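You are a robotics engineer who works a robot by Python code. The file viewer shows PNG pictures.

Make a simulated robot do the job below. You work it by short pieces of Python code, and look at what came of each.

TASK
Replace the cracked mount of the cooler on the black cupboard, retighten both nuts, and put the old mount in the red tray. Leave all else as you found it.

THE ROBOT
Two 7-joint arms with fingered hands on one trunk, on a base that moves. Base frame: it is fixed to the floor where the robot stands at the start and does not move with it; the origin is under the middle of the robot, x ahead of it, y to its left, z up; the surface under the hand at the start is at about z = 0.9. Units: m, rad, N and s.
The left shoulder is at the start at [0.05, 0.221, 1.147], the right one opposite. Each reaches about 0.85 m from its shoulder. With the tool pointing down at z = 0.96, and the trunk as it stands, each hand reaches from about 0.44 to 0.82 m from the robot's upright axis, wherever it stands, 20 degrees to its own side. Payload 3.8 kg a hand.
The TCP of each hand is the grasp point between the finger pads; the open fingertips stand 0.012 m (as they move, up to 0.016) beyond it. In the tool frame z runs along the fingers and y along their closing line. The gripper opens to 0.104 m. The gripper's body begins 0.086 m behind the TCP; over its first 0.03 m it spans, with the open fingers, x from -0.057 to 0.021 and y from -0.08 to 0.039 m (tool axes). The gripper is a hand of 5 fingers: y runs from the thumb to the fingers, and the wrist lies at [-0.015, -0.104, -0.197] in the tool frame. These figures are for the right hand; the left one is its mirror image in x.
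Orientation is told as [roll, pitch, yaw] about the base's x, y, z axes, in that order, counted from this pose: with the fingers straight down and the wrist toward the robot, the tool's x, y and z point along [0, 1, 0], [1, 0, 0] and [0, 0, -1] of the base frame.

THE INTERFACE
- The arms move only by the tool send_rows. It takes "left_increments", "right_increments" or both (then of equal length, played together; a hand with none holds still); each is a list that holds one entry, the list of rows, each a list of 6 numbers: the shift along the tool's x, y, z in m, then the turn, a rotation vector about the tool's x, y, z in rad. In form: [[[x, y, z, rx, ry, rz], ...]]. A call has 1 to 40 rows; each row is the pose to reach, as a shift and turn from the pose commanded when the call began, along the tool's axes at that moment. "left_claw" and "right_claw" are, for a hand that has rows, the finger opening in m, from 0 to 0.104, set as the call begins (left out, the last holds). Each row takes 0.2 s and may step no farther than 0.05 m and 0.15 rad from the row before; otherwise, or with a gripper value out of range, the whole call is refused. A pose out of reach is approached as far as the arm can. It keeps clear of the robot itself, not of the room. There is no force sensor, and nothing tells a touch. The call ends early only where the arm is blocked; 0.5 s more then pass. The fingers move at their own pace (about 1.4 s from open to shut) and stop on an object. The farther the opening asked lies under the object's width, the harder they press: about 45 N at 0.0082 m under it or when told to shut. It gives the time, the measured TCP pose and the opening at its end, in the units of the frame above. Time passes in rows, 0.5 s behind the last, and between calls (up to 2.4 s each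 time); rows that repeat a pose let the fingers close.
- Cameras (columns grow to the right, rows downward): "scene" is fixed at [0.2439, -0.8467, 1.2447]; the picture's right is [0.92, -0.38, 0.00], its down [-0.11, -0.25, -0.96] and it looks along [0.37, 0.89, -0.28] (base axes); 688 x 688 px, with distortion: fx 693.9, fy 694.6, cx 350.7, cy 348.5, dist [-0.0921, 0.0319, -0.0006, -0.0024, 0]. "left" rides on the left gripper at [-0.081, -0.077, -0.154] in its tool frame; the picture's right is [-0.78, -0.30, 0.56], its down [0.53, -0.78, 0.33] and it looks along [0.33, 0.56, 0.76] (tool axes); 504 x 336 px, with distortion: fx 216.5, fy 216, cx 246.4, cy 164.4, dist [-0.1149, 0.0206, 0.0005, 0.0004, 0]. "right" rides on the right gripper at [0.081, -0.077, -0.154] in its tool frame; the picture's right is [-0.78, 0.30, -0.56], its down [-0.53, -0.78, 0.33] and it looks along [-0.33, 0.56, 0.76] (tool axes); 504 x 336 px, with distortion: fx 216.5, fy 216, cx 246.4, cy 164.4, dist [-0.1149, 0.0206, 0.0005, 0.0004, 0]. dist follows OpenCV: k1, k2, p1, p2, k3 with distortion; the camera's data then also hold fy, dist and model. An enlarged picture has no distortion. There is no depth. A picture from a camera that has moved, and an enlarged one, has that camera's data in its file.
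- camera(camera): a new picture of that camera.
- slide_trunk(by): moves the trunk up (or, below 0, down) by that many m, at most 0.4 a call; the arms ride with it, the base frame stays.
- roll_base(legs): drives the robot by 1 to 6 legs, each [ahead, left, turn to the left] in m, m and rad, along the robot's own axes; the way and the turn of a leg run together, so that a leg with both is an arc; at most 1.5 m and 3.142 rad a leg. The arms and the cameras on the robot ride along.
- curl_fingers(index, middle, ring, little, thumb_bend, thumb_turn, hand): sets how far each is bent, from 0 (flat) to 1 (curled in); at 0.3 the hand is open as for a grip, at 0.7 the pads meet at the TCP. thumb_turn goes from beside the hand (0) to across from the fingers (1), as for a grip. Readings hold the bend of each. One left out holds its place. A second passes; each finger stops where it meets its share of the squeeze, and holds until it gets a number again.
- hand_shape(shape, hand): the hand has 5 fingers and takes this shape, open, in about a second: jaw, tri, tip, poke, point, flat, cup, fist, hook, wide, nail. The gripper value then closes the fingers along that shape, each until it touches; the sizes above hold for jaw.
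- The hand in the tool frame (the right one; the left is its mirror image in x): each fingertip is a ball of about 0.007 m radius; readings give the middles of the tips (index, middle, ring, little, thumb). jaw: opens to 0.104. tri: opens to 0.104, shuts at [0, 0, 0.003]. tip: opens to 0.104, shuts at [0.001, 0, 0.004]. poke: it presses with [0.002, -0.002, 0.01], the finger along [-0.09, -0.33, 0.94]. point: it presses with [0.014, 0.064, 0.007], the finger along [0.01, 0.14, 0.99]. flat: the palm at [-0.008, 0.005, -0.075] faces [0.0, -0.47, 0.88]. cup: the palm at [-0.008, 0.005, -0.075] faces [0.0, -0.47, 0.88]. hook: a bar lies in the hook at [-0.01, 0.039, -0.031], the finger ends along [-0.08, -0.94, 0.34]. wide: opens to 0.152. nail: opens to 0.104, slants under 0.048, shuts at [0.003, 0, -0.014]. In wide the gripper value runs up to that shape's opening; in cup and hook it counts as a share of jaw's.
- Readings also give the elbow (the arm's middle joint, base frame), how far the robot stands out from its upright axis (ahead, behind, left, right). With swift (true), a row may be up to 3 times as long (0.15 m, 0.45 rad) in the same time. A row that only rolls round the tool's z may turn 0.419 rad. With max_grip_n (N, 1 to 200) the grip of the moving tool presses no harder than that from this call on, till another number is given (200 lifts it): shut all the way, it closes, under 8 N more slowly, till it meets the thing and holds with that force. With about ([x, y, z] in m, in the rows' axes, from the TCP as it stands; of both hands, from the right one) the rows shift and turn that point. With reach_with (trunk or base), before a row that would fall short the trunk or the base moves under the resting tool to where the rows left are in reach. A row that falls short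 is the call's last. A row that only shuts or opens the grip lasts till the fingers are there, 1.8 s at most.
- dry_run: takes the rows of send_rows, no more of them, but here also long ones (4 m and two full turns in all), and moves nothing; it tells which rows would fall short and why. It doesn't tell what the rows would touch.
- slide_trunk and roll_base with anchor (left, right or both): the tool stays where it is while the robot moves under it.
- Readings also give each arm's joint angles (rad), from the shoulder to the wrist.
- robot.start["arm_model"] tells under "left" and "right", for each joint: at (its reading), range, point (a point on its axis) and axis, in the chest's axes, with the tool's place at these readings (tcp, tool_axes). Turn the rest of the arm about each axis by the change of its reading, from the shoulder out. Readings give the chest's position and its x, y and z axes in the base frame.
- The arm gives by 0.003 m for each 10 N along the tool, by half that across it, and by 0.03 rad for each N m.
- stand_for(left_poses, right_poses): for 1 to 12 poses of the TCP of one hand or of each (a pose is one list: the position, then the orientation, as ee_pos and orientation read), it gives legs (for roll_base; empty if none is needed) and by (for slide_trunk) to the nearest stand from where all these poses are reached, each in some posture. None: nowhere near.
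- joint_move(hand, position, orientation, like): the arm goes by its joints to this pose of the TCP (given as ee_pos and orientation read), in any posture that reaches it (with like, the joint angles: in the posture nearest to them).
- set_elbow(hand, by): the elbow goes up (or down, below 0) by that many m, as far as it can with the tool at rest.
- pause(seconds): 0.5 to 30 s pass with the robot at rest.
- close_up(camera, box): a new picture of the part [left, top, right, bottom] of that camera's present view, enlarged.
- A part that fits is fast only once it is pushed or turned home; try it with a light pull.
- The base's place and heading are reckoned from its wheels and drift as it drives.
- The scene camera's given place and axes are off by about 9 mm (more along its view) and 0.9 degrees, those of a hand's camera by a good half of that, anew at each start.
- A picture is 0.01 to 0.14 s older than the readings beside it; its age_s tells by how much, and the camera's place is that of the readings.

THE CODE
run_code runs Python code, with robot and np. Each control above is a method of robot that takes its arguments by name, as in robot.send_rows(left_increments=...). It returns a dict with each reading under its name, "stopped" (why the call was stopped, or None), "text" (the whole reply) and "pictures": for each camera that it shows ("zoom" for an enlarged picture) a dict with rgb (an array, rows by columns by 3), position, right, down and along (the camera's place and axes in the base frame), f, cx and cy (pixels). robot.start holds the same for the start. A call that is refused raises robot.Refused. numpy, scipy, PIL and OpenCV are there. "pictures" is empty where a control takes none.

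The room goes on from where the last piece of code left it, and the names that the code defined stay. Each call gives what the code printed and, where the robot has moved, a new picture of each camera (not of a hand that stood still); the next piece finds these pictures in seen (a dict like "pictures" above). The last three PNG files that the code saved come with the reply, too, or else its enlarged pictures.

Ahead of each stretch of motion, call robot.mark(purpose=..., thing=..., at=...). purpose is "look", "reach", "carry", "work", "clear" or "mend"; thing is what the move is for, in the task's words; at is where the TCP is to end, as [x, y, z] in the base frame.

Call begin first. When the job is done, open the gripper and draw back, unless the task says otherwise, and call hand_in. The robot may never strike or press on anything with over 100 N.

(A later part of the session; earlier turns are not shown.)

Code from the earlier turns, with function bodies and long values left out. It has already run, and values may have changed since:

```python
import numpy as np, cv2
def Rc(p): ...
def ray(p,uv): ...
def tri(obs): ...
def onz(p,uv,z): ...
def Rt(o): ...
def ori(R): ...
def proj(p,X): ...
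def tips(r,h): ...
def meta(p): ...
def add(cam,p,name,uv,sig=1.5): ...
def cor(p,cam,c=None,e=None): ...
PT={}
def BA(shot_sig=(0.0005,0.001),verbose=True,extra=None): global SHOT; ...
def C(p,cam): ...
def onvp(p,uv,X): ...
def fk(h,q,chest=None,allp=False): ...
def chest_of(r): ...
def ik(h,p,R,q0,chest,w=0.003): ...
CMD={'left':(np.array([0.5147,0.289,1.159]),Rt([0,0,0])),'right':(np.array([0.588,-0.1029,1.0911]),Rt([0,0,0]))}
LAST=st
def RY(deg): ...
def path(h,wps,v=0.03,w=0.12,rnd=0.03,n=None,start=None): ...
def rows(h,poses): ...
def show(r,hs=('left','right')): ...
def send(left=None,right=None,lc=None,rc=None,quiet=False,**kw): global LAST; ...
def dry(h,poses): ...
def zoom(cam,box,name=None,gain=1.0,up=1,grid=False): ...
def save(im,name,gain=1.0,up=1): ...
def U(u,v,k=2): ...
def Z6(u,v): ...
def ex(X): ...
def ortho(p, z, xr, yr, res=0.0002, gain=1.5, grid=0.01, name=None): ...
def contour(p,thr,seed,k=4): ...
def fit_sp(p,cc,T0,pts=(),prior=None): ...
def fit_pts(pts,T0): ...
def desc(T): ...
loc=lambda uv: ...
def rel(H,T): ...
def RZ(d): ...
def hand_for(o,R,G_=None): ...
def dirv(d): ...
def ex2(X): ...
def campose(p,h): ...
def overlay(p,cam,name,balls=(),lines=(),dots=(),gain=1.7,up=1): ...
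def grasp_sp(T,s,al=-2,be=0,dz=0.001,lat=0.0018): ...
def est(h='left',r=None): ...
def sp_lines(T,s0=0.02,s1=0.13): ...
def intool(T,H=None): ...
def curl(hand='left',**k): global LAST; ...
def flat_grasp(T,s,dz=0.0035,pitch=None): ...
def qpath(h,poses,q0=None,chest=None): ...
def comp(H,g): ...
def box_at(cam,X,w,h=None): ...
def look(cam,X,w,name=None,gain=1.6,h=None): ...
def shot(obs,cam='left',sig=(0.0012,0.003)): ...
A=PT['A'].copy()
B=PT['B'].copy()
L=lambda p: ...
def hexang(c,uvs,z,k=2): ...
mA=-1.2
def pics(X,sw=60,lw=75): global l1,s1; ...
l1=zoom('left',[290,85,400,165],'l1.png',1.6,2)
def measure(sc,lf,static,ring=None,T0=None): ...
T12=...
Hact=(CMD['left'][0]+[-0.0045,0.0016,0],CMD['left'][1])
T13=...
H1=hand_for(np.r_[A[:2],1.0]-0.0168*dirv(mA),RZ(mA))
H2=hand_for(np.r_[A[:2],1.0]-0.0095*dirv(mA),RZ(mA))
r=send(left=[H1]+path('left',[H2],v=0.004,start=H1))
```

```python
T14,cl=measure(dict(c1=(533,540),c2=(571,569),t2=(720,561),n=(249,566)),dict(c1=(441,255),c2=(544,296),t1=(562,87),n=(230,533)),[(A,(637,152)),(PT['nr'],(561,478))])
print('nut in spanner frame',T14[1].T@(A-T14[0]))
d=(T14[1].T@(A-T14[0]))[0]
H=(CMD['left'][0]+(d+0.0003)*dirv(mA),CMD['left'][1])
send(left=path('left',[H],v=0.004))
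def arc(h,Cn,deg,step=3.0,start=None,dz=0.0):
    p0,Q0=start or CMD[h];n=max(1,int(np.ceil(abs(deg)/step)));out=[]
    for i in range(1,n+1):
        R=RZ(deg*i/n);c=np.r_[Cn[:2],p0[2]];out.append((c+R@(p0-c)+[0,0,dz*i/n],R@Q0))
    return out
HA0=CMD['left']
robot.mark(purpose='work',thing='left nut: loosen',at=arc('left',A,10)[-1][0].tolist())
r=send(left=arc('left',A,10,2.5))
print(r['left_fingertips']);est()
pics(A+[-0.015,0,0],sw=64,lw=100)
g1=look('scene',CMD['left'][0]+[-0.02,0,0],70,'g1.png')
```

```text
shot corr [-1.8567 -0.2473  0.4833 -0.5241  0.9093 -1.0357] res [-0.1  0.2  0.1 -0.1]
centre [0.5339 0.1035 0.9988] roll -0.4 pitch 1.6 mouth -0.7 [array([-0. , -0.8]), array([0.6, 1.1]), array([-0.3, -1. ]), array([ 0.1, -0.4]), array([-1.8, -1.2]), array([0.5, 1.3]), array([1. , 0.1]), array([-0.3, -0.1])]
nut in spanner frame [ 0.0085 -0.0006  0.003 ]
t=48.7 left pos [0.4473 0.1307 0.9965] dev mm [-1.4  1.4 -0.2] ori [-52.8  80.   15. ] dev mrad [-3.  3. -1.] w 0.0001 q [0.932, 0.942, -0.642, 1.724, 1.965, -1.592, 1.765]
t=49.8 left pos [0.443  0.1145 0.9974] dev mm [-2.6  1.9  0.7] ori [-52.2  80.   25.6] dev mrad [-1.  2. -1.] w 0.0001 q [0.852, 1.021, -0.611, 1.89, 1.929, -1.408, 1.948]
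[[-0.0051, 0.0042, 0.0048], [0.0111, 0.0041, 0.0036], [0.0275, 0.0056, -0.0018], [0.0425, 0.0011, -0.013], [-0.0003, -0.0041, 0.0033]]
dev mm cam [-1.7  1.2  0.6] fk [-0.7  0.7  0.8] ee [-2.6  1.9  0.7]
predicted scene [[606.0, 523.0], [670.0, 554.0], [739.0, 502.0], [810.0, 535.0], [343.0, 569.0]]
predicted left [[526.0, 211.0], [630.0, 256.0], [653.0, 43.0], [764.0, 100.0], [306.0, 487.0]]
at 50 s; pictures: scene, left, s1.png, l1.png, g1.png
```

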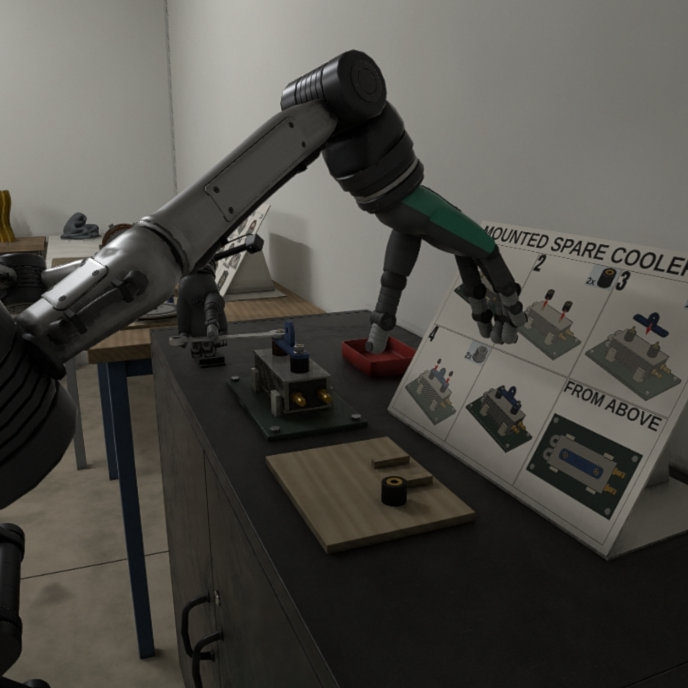

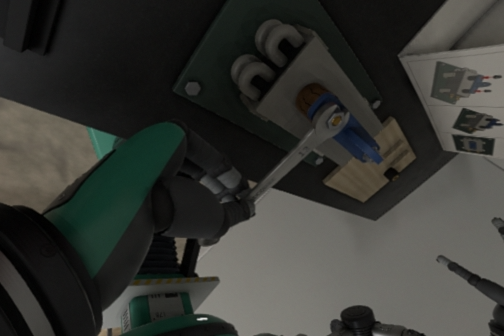

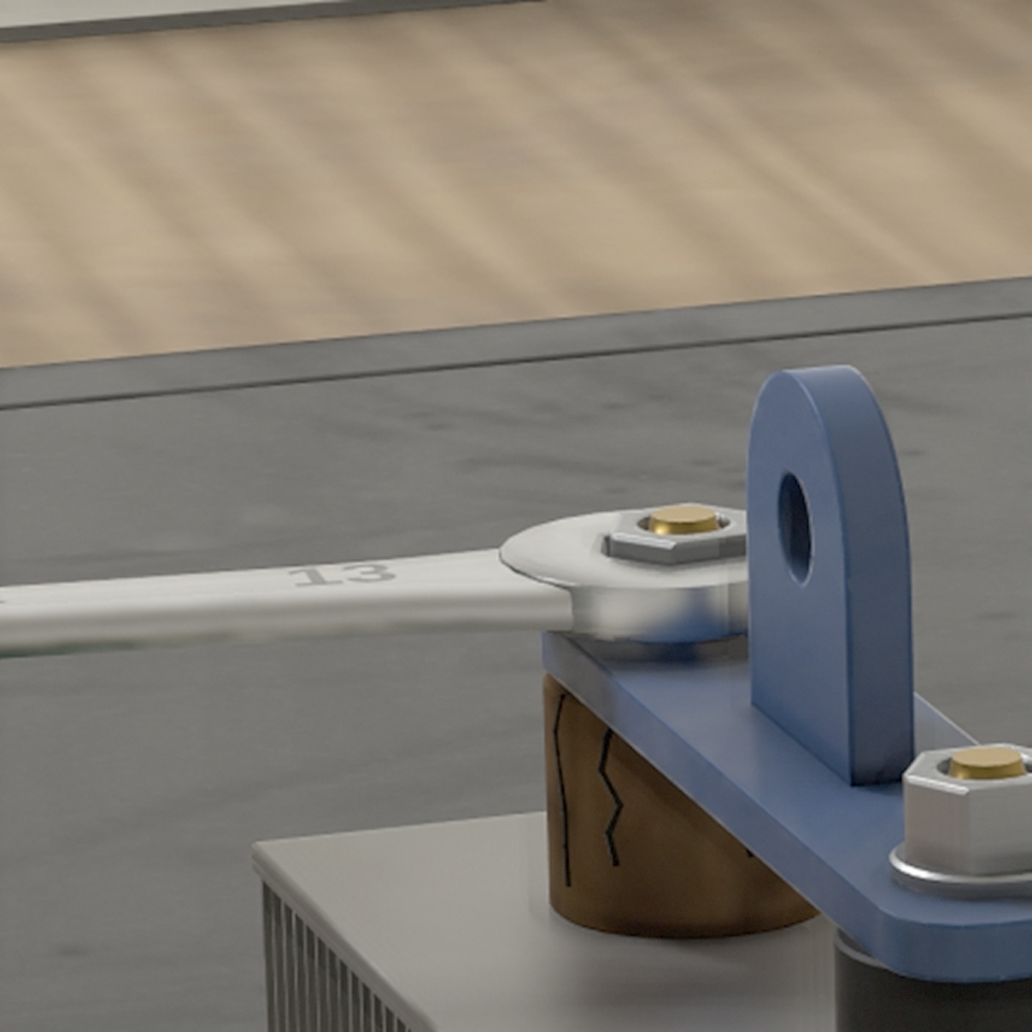

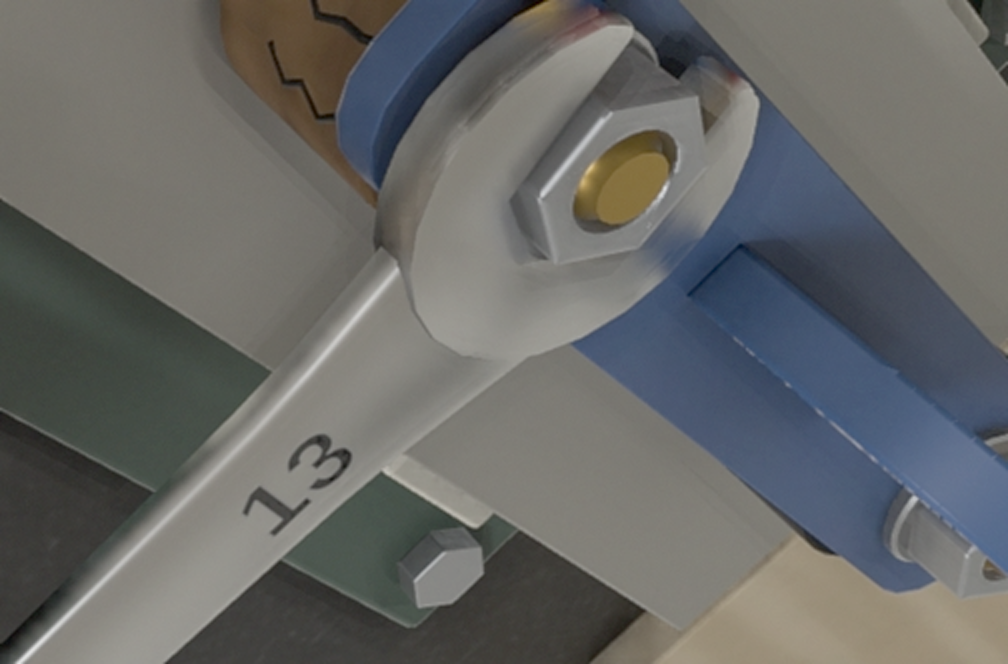

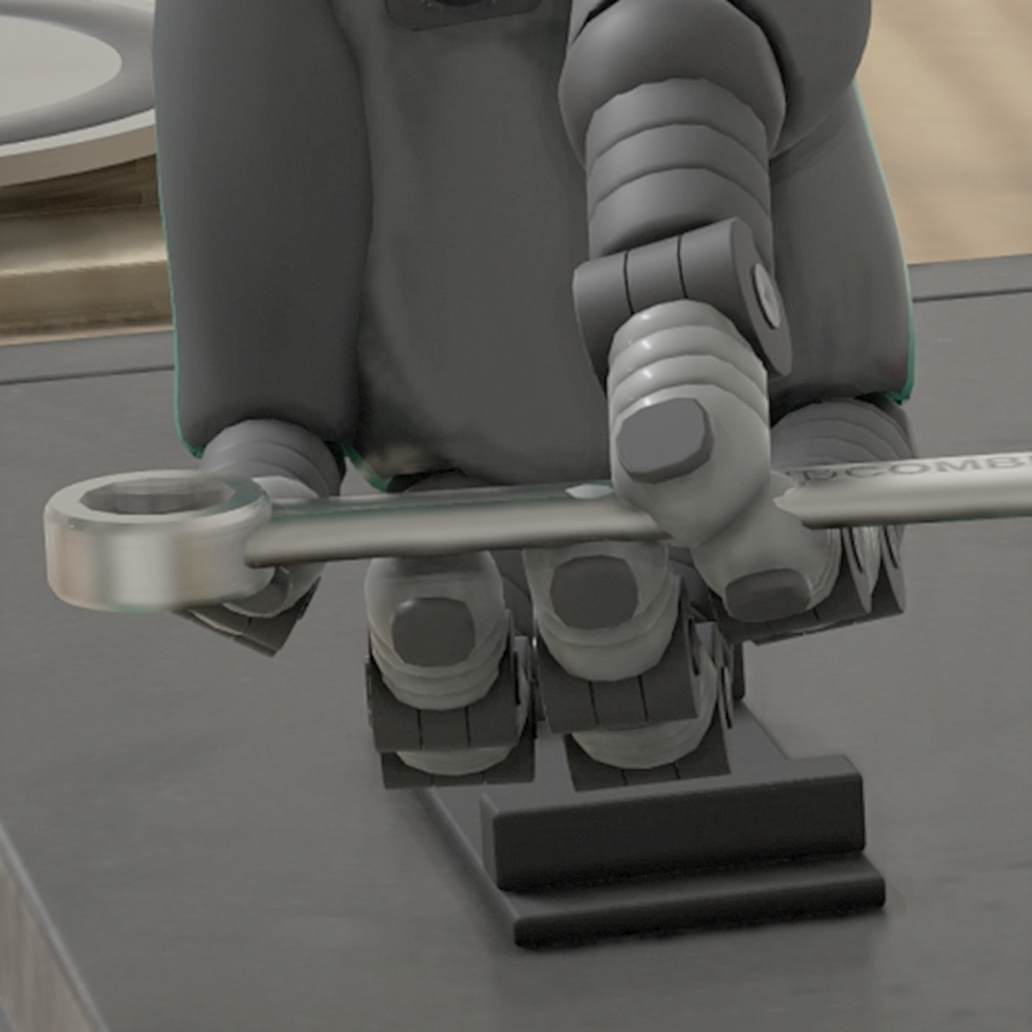

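```python
e=shot([(l1,A,U(640,187),1),(l1,PT['nr'],U(449,578),1)])
print('nut',hexang(cor(l1,'left',e=e),[(613,113),(697,96),(704,157),(639,248),(556,262),(541,204)],1.0005))
robot.mark(purpose='work',thing='left nut: loosen',at=arc('left',A,25)[-1][0].tolist())
r=send(left=arc('left',A,25,4))
print(r['left_fingertips']);est()
pics(A+[-0.012,0,0],sw=50,lw=100)
g1=look('scene',CMD['left'][0]+[-0.01,-0.01,0],70,'g1.png')
```

```text
shot corr [-0.763  -0.2811 -0.3944 -1.21   -0.8522  2.6416] res [-0.3  0.2  0.6 -0.3]
[0.5422 0.1032 1.0005] [0.0072 0.0075 0.0069 0.0077 0.0074 0.0072]
nut 8.899612109401206
t=51.6 left pos [0.4497 0.0709 0.9966] dev mm [-0.8  0.2 -0.1] ori [-51.4  80.2  51.6] dev mrad [-3.  5.  3.] w 0.0001 q [0.773, 1.115, -0.641, 2.222, 1.585, -1.042, 2.581]
[[-0.0051, 0.0042, 0.0048], [0.0111, 0.0041, 0.0036], [0.0275, 0.0056, -0.0018], [0.0425, 0.0011, -0.013], [-0.0003, -0.0041, 0.0033]]
dev mm cam [-0.3  0.2  0.3] fk [-1.  -0.2 -0. ] ee [-0.8  0.2 -0.1]
predicted scene [[576.0, 537.0], [722.0, 563.0], [692.0, 496.0], [847.0, 522.0], [342.0, 626.0]]
predicted left [[525.0, 281.0], [628.0, 326.0], [653.0, 115.0], [763.0, 172.0], [303.0, 553.0]]
at 52 s; pictures: scene, left, s1.png, l1.png, g1.png
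```

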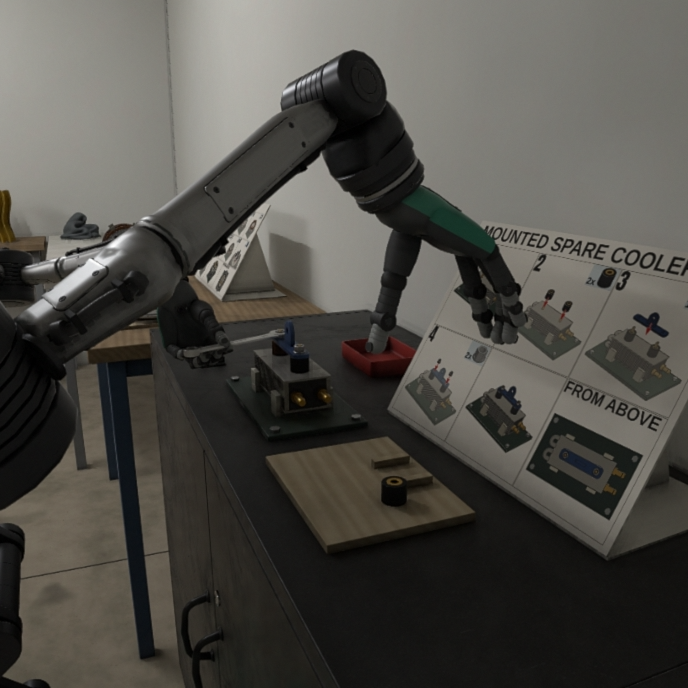

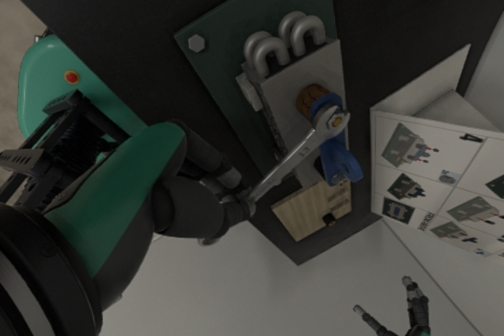

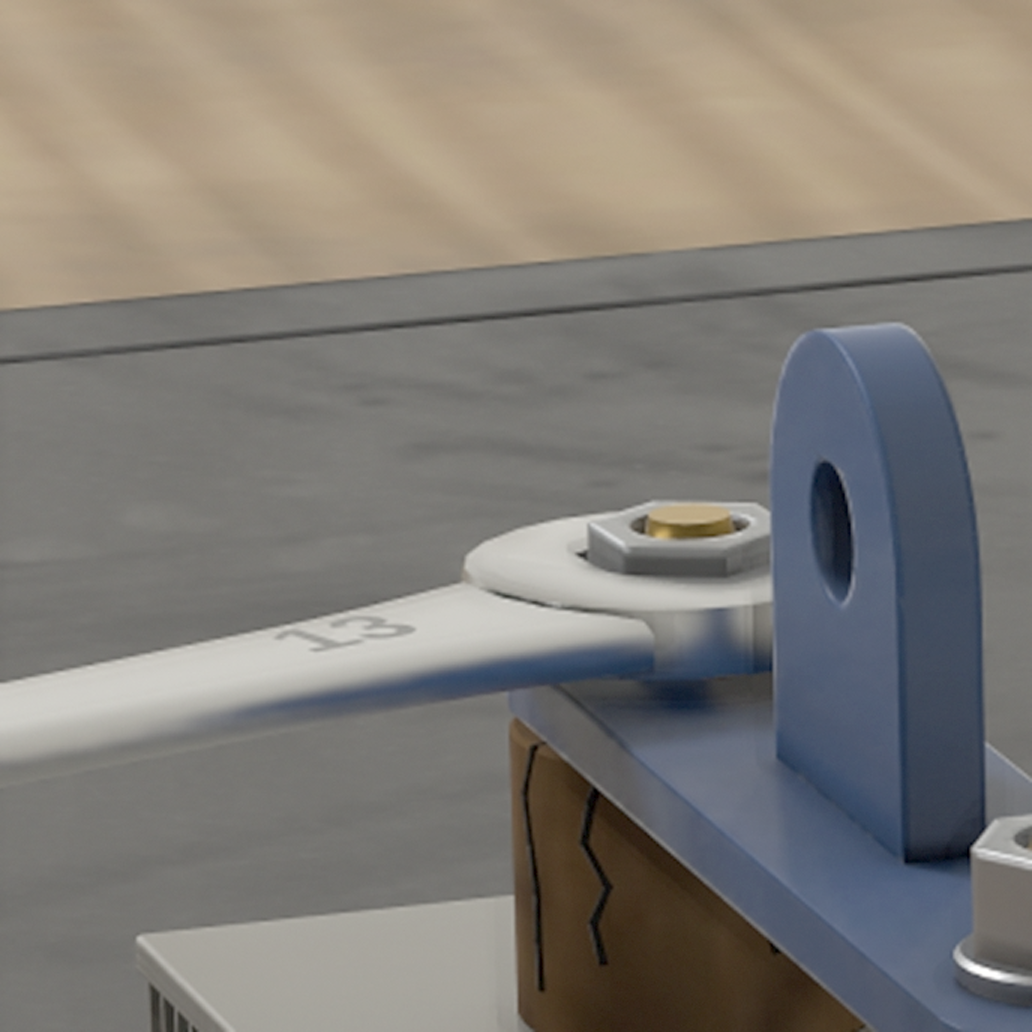

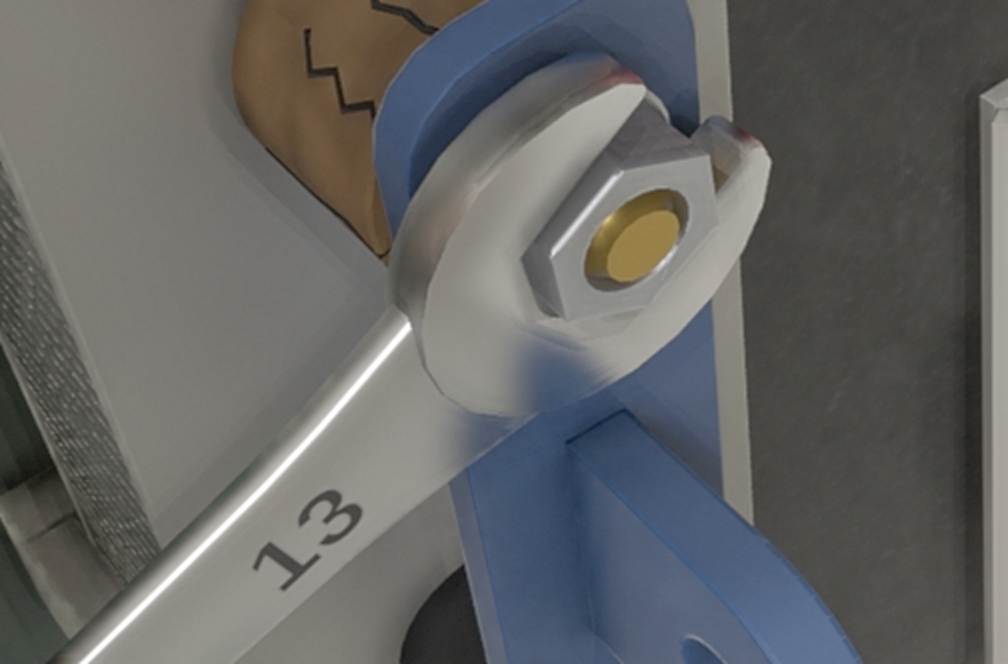

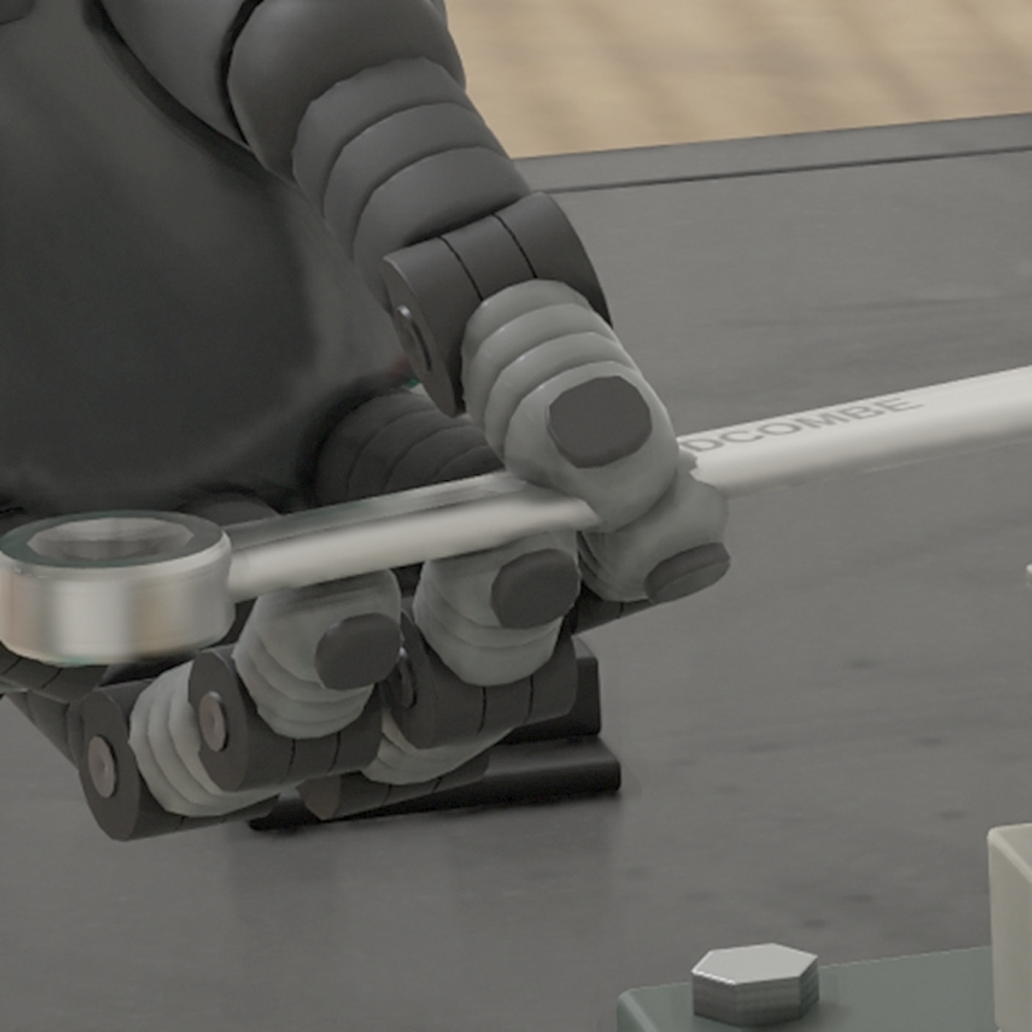

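```python
print(LAST['text'])
for d in (15,25): dry('left',arc('left',A,d,5))
G=rel(CMD['left'],(np.r_[A[:2],0.9988],RZ(34)))
print(intool(comp(CMD['left'],G)))
for m in (1,20,40,60):
    H=hand_for(np.r_[B[:2],1.0],RZ(m));print(m,H[0],np.round(qpath('left',path('left',[H]))[-1],2))
```

```text
t: 51.6
left_ee_pos: [0.4497, 0.0709, 0.9966]
left_orientation: [-0.897, 1.399, 0.9]
left_grip_width: 0.0001
left_shape: jaw
left_bend: [0.71, 0.71, 0.71, 0.72, 0.7, 1.0]
left_fingertips: [[-0.0051, 0.0042, 0.0048], [0.0111, 0.0041, 0.0036], [0.0275, 0.0056, -0.0018], [0.0425, 0.0011, -0.013], [-0.0003, -0.0041, 0.0033]]
left_joint angles: [0.773, 1.115, -0.641, 2.222, 1.585, -1.042, 2.581]
left_elbow: [0.1573, 0.476, 1.0468]
right_ee_pos: [0.548, -0.3397, 1.1]
right_orientation: [0.0, 0.0, 0.001]
right_grip_width: 0.1035
right_shape: jaw
right_bend: [0.3, 0.3, 0.3, 0.3, 0.3, 0.97]
right_fingertips: [[0.0059, 0.0579, 0.0022], [-0.011, 0.0593, 0.004], [-0.028, 0.0591, 0.0002], [-0.0435, 0.0579, -0.0188], [-0.0001, -0.0586, 0.0023]]
right_joint angles: [1.508, 1.176, -0.887, 1.759, -1.881, 1.508, -2.656]
right_elbow: [0.1861, -0.4798, 1.1391]
left joints allow a turn about the tool's z of: [6.283, -1.571]
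trunk travel left (down, up): [-0.225, 0.231]
robot x, y, heading: [-0.0016, 0.0003, 0.001]
stands out: [0.624, 0.316, 0.553, 0.555]
chest position: [0.0114, -0.0008, 1.1526]
chest axes: [[0.9902, 0.0, -0.14], [0.0, 1.0, 0.0002], [0.14, -0.0002, 0.9902]]
every row is in reach
left fingertips at the last pose, as now bent (base frame): [[0.468, 0.048, 0.994], [0.454, 0.041, 0.992], [0.438, 0.038, 0.989], [0.418, 0.041, 0.992], [0.462, 0.046, 1.001]]
every row is in reach
left fingertips at the last pose, as now bent (base frame): [[0.479, 0.036, 0.994], [0.466, 0.027, 0.992], [0.45, 0.021, 0.989], [0.43, 0.02, 0.992], [0.474, 0.033, 1.001]]
normal in tool [-0.139  -0.9844 -0.1083] tail dir [ 0.9837 -0.1498  0.0998]
0.02 world [0.5242 0.0946 0.9962] tool [-0.0763  0.0119 -0.0063]
0.037 world [0.5081 0.0891 0.9962] tool [-0.0596  0.0094 -0.0046]
0.054 world [0.4921 0.0836 0.9962] tool [-0.0429  0.0068 -0.0029]
0.07 world [0.4769 0.0783 0.9962] tool [-0.0271  0.0044 -0.0013]
0.1 world [0.4486 0.0686 0.9962] tool [ 0.0024 -0.0001  0.0017]
0.152 world [0.3994 0.0516 0.9962] tool [ 0.0535 -0.0079  0.0068]
None
1 [0.446  0.0361 0.9979] [ 1.    0.77 -0.74  1.8   1.83 -1.47  1.99  0.  ]
20 [0.4436 0.004  0.9979] [ 0.93  0.84 -0.76  2.07  1.6  -1.21  2.43  0.  ]
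40 [ 0.4525 -0.0287  0.9979] [ 0.83  0.71 -0.75  2.23  1.11 -1.23  2.97  0.05]
60 [ 0.472  -0.0563  0.9979] [ 0.47  0.06 -0.55  2.25  0.34 -1.65  2.97  0.01]
at 52 s; pictures: scene
```

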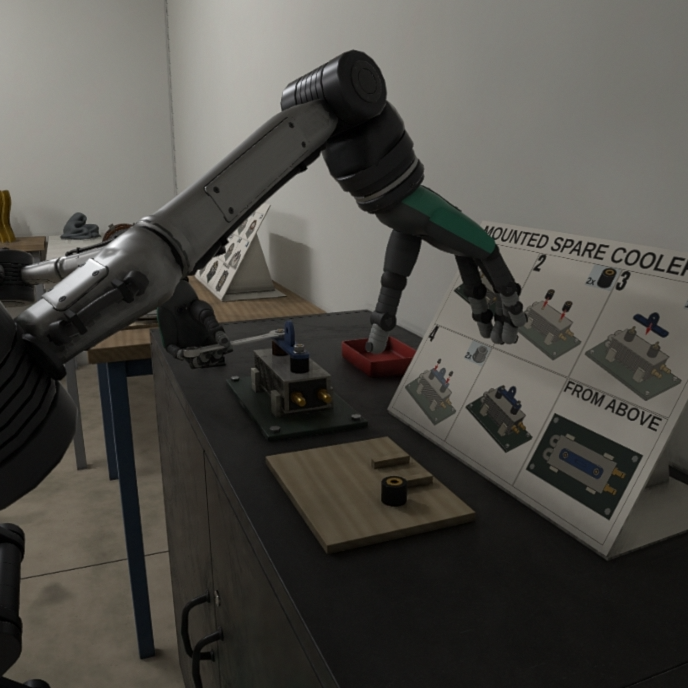

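```python
robot.mark(purpose='work',thing='left nut: loosen',at=arc('left',A,25)[-1][0].tolist())
r=send(left=arc('left',A,25,3.6))
print(r['left_fingertips'],r['left_elbow'],r['chest position']);est()
pics(A+[-0.008,0,0],sw=50,lw=100)
g1=look('scene',CMD['left'][0]+[-0.0,-0.01,0],70,'g1.png')
```

```text
t=53.4 left pos [0.471  0.0346 0.9956] dev mm [-1.7 -0.2 -1.1] ori [-53.1  79.8  74.9] dev mrad [-0. -3.  2.] w 0.0001 q [0.45, 0.447, -0.372, 2.368, 0.716, -1.532, 3.007]
[[-0.0051, 0.0042, 0.0048], [0.0111, 0.0041, 0.0036], [0.0275, 0.0056, -0.0018], [0.0425, 0.0011, -0.013], [-0.0003, -0.0041, 0.0033]] [0.1571, 0.337, 0.8999] [0.0102, -0.0009, 1.1535]
dev mm cam [-1.5  1.  -0.7] fk [-1.8  0.4  0.4] ee [-1.7 -0.2 -1.1]
predicted scene [[526.0, 563.0], [707.0, 570.0], [565.0, 515.0], [756.0, 521.0], [443.0, 667.0]]
predicted left [[471.0, 334.0], [573.0, 378.0], [595.0, 170.0], [704.0, 225.0], [254.0, 605.0]]
at 53 s; pictures: scene, left, s1.png, l1.png, g1.png
```

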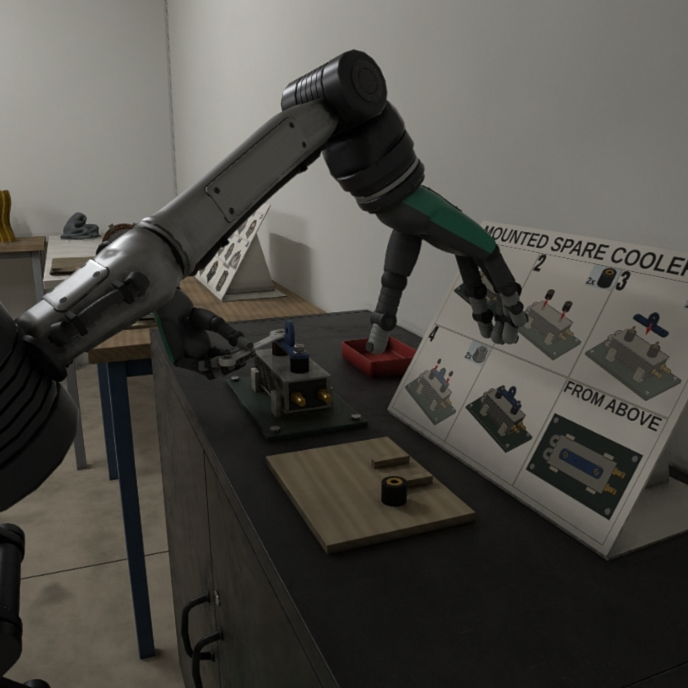

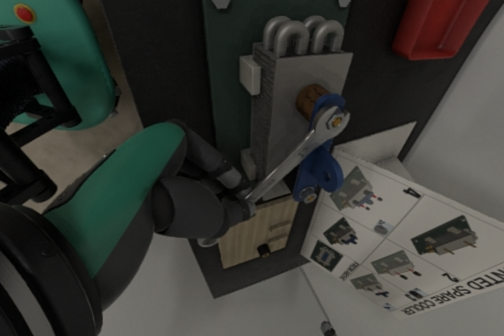

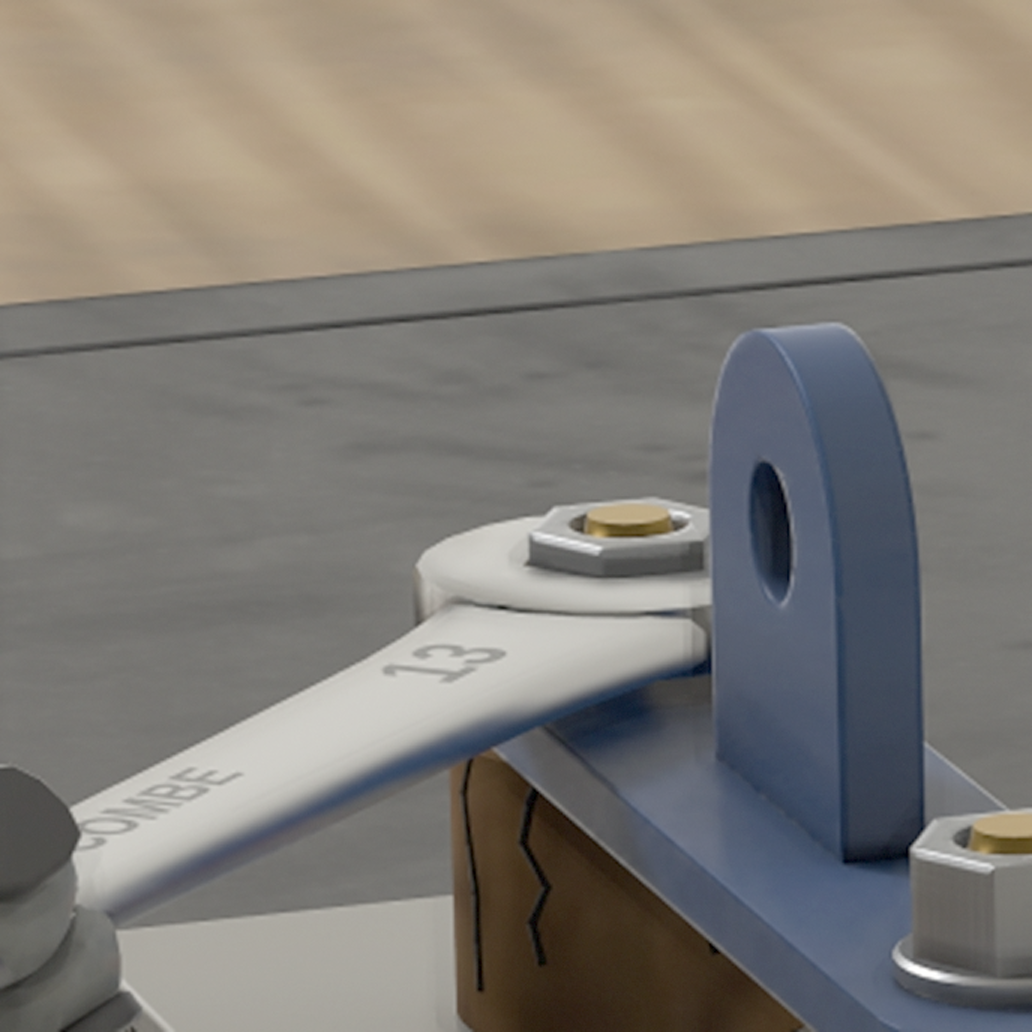

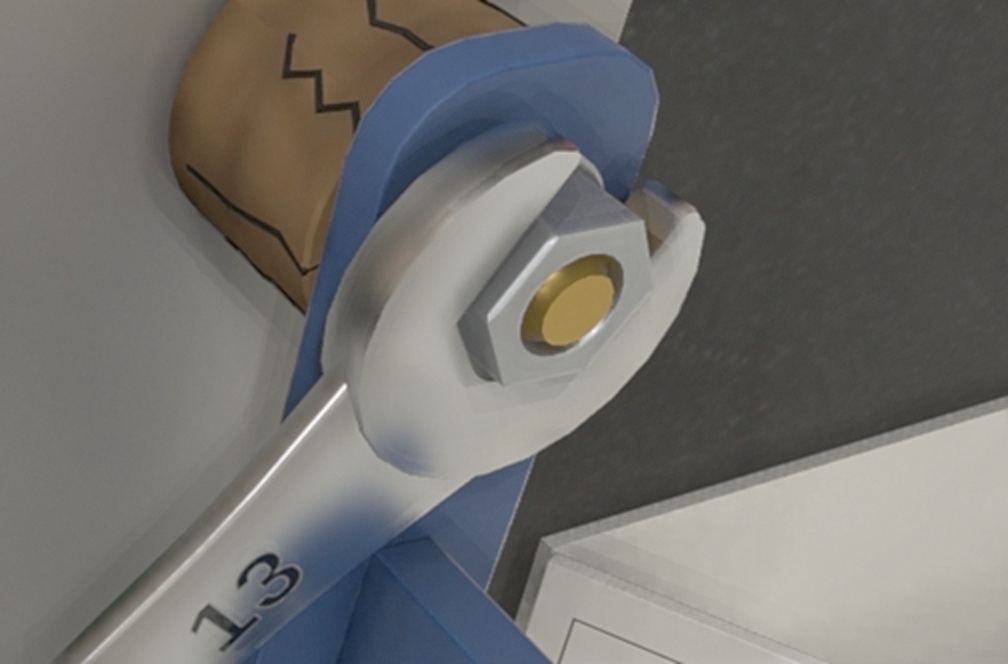

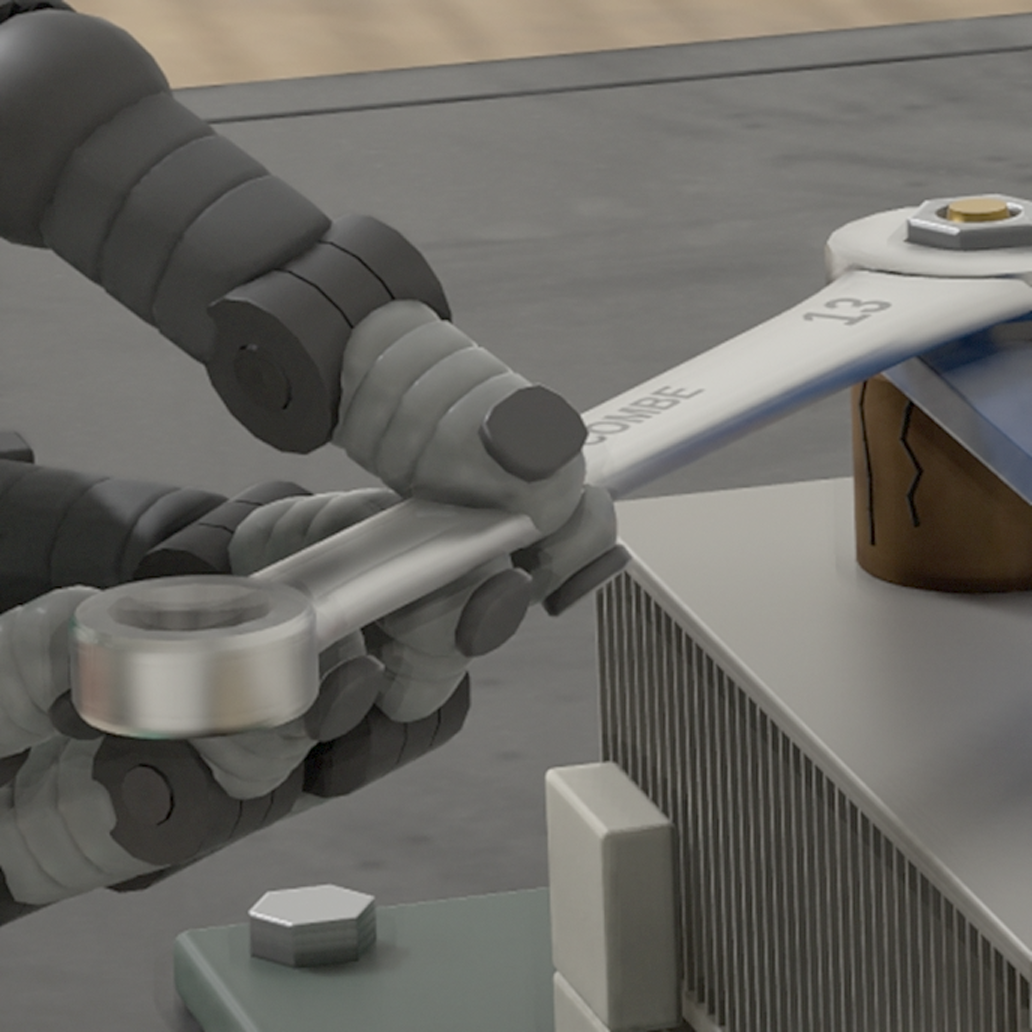

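```python
mB=-1.0
Tn=comp(CMD['left'],G);print(desc(Tn))
G=rel(CMD['left'],(np.r_[A[:2],0.9988],Tn[1]))
W=[hand_for(np.r_[A[:2],0.9992]-0.017*dirv(59),RZ(59)),hand_for([0.511,0.072,1.004],RZ(42)),hand_for([0.510,0.016,1.003],RZ(mB+3)),hand_for(np.r_[B[:2],1.0008]-0.0205*dirv(mB),RZ(mB))]
P1=path('left',W[:1],v=0.006);P2=path('left',W[1:],v=0.02,w=0.08,rnd=0.008,start=W[0])
PL=P1[:-1]+P2
for H in PL: print(desc(comp(H,G)))
dry('left',PL)
robot.mark(purpose='carry',thing='spanner to the right nut',at=W[-1][0].tolist())
r=send(left=PL)
print(r['left_fingertips'],r['left_elbow']);est()
pics(B+[-0.02,0,0],sw=70,lw=100)
g1=look('scene',CMD['left'][0]+[-0.02,0,0],70,'g1.png')
```

```text
centre [0.5425 0.1028 0.9988] roll 0.0 pitch 0.0 mouth 59.0
centre [0.5415 0.1011 0.9988] roll 0.0 pitch -0.0 mouth 59.0
centre [0.5394 0.0976 0.9989] roll -0.0 pitch -0.0 mouth 59.0
centre [0.5369 0.0935 0.9991] roll 0.0 pitch 0.0 mouth 59.0
centre [0.5348 0.09   0.9992] roll -0.0 pitch -0.0 mouth 59.0
centre [0.5316 0.0867 0.9997] roll -0.0 pitch -0.0 mouth 57.1
centre [0.5271 0.0835 1.0008] roll -0.0 pitch 0.0 mouth 53.4
centre [0.5212 0.0793 1.002 ] roll -0.0 pitch 0.0 mouth 49.0
centre [0.5149 0.0747 1.0033] roll -0.0 pitch -0.0 mouth 44.6
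centre [0.512  0.0696 1.004 ] roll -0.0 pitch 0.0 mouth 40.1
centre [0.5139 0.0638 1.0038] roll -0.0 pitch -0.0 mouth 35.7
centre [0.5153 0.0577 1.0037] roll -0.0 pitch 0.0 mouth 31.2
centre [0.5161 0.0515 1.0036] roll -0.0 pitch 0.0 mouth 26.8
centre [0.5163 0.0452 1.0035] roll -0.0 pitch -0.0 mouth 22.3
centre [0.516  0.0388 1.0034] roll -0.0 pitch 0.0 mouth 17.9
centre [0.5151 0.0324 1.0033] roll -0.0 pitch -0.0 mouth 13.4
centre [0.5136 0.026  1.0032] roll -0.0 pitch 0.0 mouth 9.0
centre [0.5115 0.0196 1.0031] roll -0.0 pitch -0.0 mouth 4.6
centre [0.514  0.015  1.0021] roll -0.0 pitch 0.0 mouth 0.9
centre [0.5201 0.0133 1.0008] roll -0.0 pitch 0.0 mouth -1.0
every row is in reach
left fingertips at the last pose, as now bent (base frame): [[0.429, 0.035, 0.995], [0.415, 0.041, 0.994], [0.402, 0.052, 0.991], [0.391, 0.069, 0.994], [0.424, 0.038, 1.003]]
t=57.7 left pos [0.4248 0.0407 0.9991] dev mm [-1.5  1.   0.4] ori [-52.8  80.1  15.2] dev mrad [-3.  4.  3.] w 0.0001 q [0.761, 0.567, -0.405, 1.871, 1.635, -1.737, 2.028]
[[-0.0059, 0.0047, 0.0037], [0.0111, 0.0041, 0.0036], [0.0275, 0.0056, -0.0018], [0.0425, 0.0011, -0.013], [-0.0003, -0.0041, 0.0033]] [0.2198, 0.3691, 0.9549]
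dev mm cam [0.4 0.9 0.5] fk [-1.6  1.8 -0.3] ee [-1.5  1.   0.4]
predicted scene [[451.0, 519.0], [494.0, 556.0], [594.0, 502.0], [643.0, 541.0], [172.0, 557.0]]
predicted left [[383.0, 369.0], [484.0, 413.0], [506.0, 208.0], [613.0, 263.0], [170.0, 636.0]]
at 58 s; pictures: scene, left, s1.png, l1.png, g1.png
```

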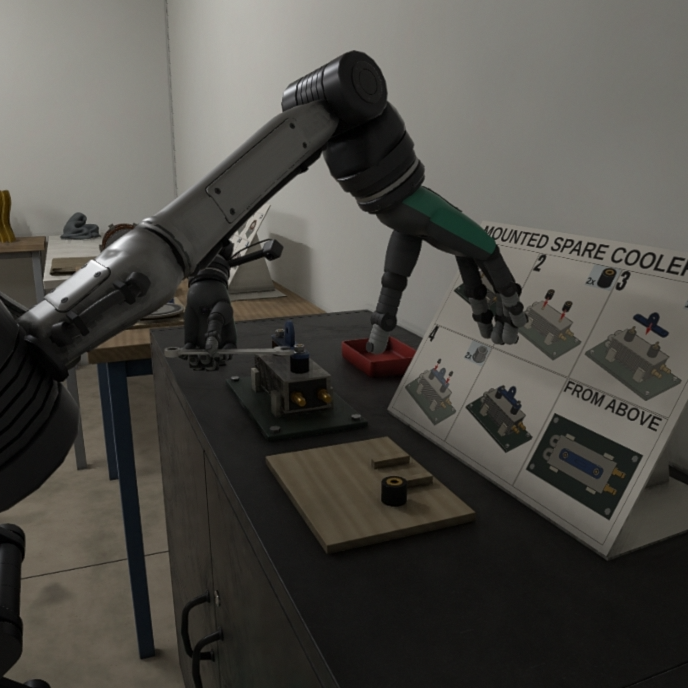

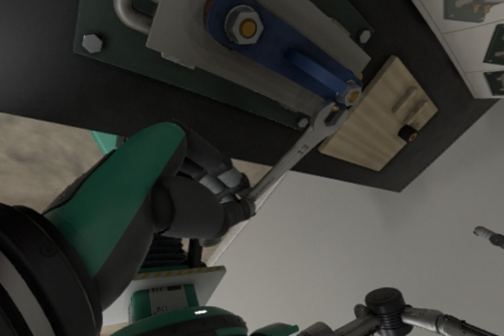

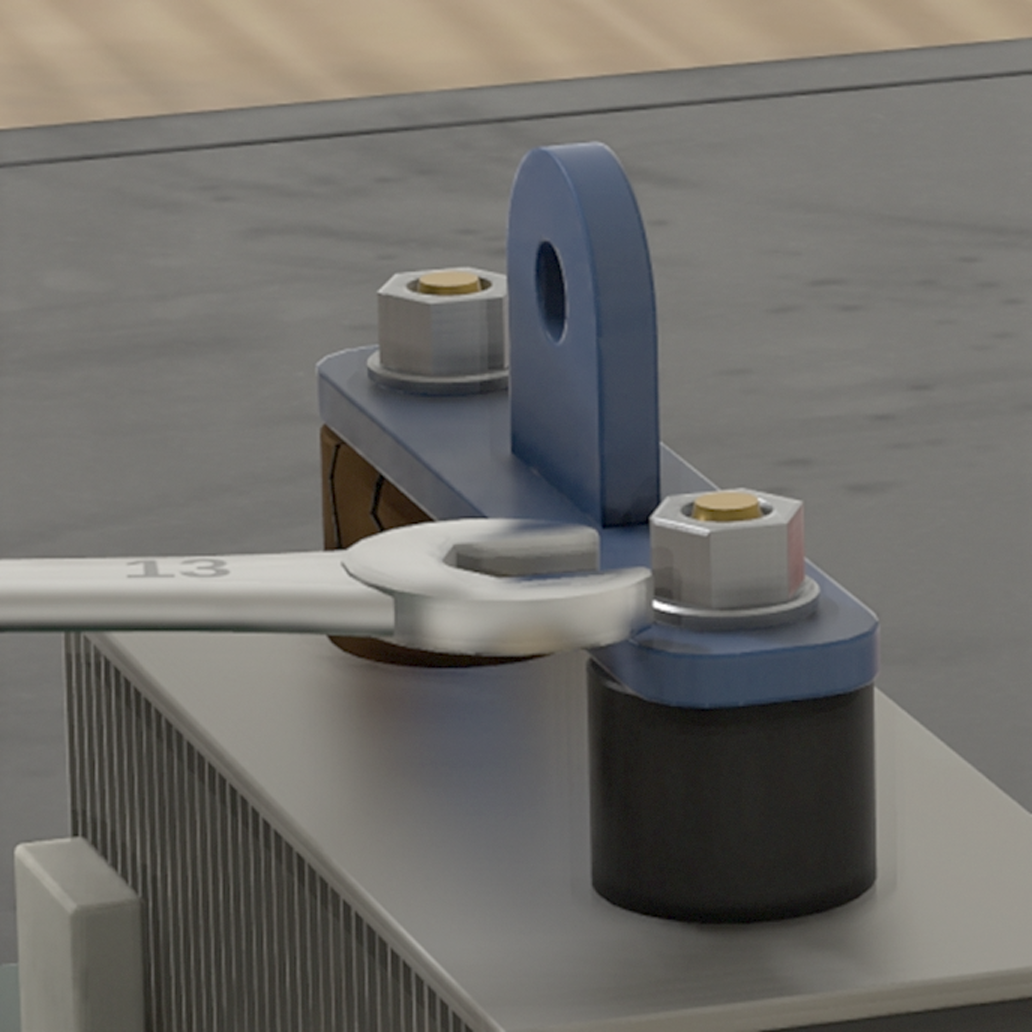

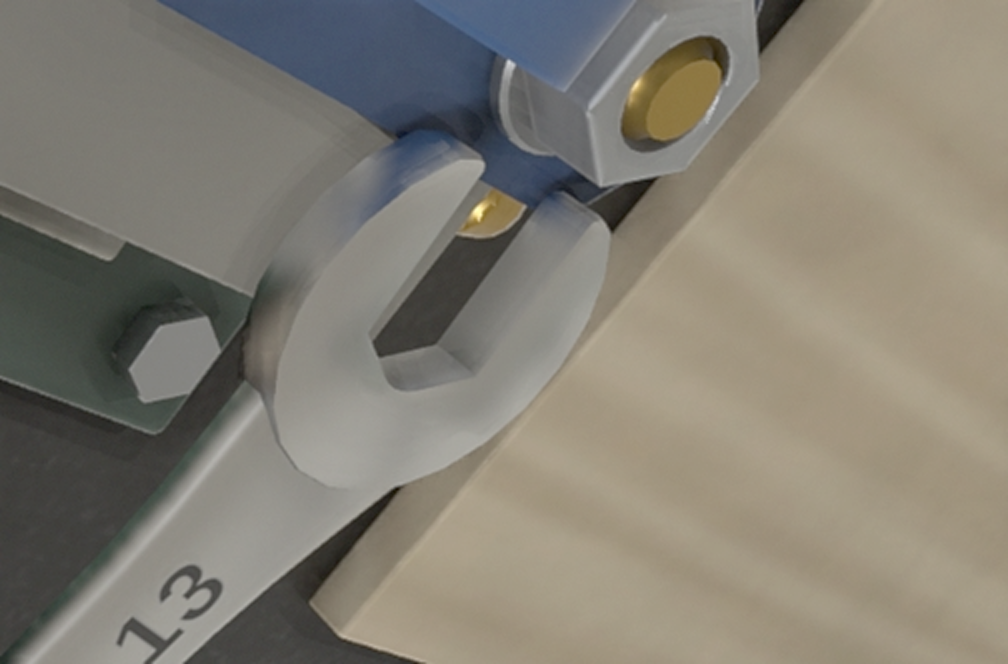

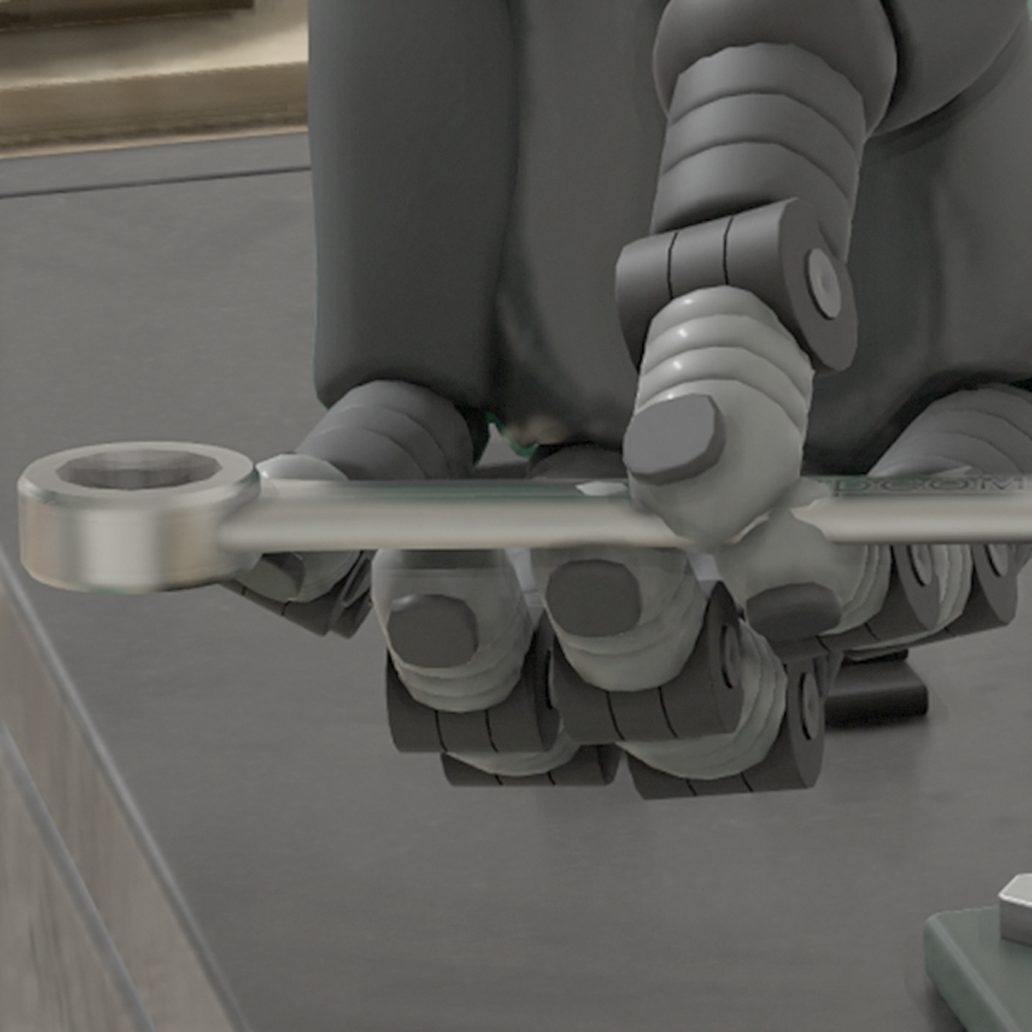

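```python
T15,cl=measure(dict(c1=(458,543),c2=(500,577),t1=(596,531),t2=(645,568),n=(178,569)),dict(c1=(369,334),c2=(474,377),t1=(485,169),t2=(603,229),n=(171,614)),[(B,(687,101)),(PT['nr'],(175,360))],ring=(138,469))
intool(T15);print('nut in spanner frame',T15[1].T@(B-T15[0]))
for uv in [(591,108),(604,184),(684,171),(758,83)]:
    X=onz(cl,U(*uv),B[2]-0.001)-B;print(np.degrees(np.arctan2(X[1],X[0]))%60,np.linalg.norm(X[:2]))
l2=look('left',A,60,'l2.png')
```

```text
shot corr [-1.3794 -0.3466 -1.0022 -1.9484  0.4213  0.8807] res [-0.5  0.   0.8  0. ]
centre [0.5207 0.0141 0.9982] roll -1.1 pitch 2.2 mouth -0.1 [array([ 1.8, -0.4]), array([1.9, 0.6]), array([ 1.7, -2. ]), array([-1.1, -3.8]), array([-0.8, -0.9]), array([-2.8,  0.1]), array([-1.2,  0. ]), array([-0.3,  0.4]), array([ 0.8, -0.5]), array([-1.7,  1.2]), array([-2.1, -0.6])]
normal in tool [-0.1673 -0.9759 -0.14  ] tail dir [ 0.9768 -0.1833  0.1109]
0.02 world [0.5008 0.0176 0.9963] tool [-0.0762  0.0139 -0.0067]
0.037 world [0.4844 0.022  0.9968] tool [-0.0596  0.0108 -0.0049]
0.054 world [0.468  0.0265 0.9974] tool [-0.043   0.0077 -0.003 ]
0.07 world [0.4526 0.0306 0.9979] tool [-0.0273  0.0047 -0.0012]
0.1 world [0.4236 0.0385 0.9989] tool [ 0.002  -0.0008  0.0021]
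0.152 world [0.3735 0.0521 1.0006] tool [ 0.0527 -0.0103  0.0079]
nut in spanner frame [ 0.0198 -0.0012  0.0041]
57.20082579944135 0.007514317792968881
59.025326812407116 0.007319391987510744
58.132016062214305 0.007558795798848077
56.72616575426482 0.007417045949020361
at 58 s; pictures: l2.png
```

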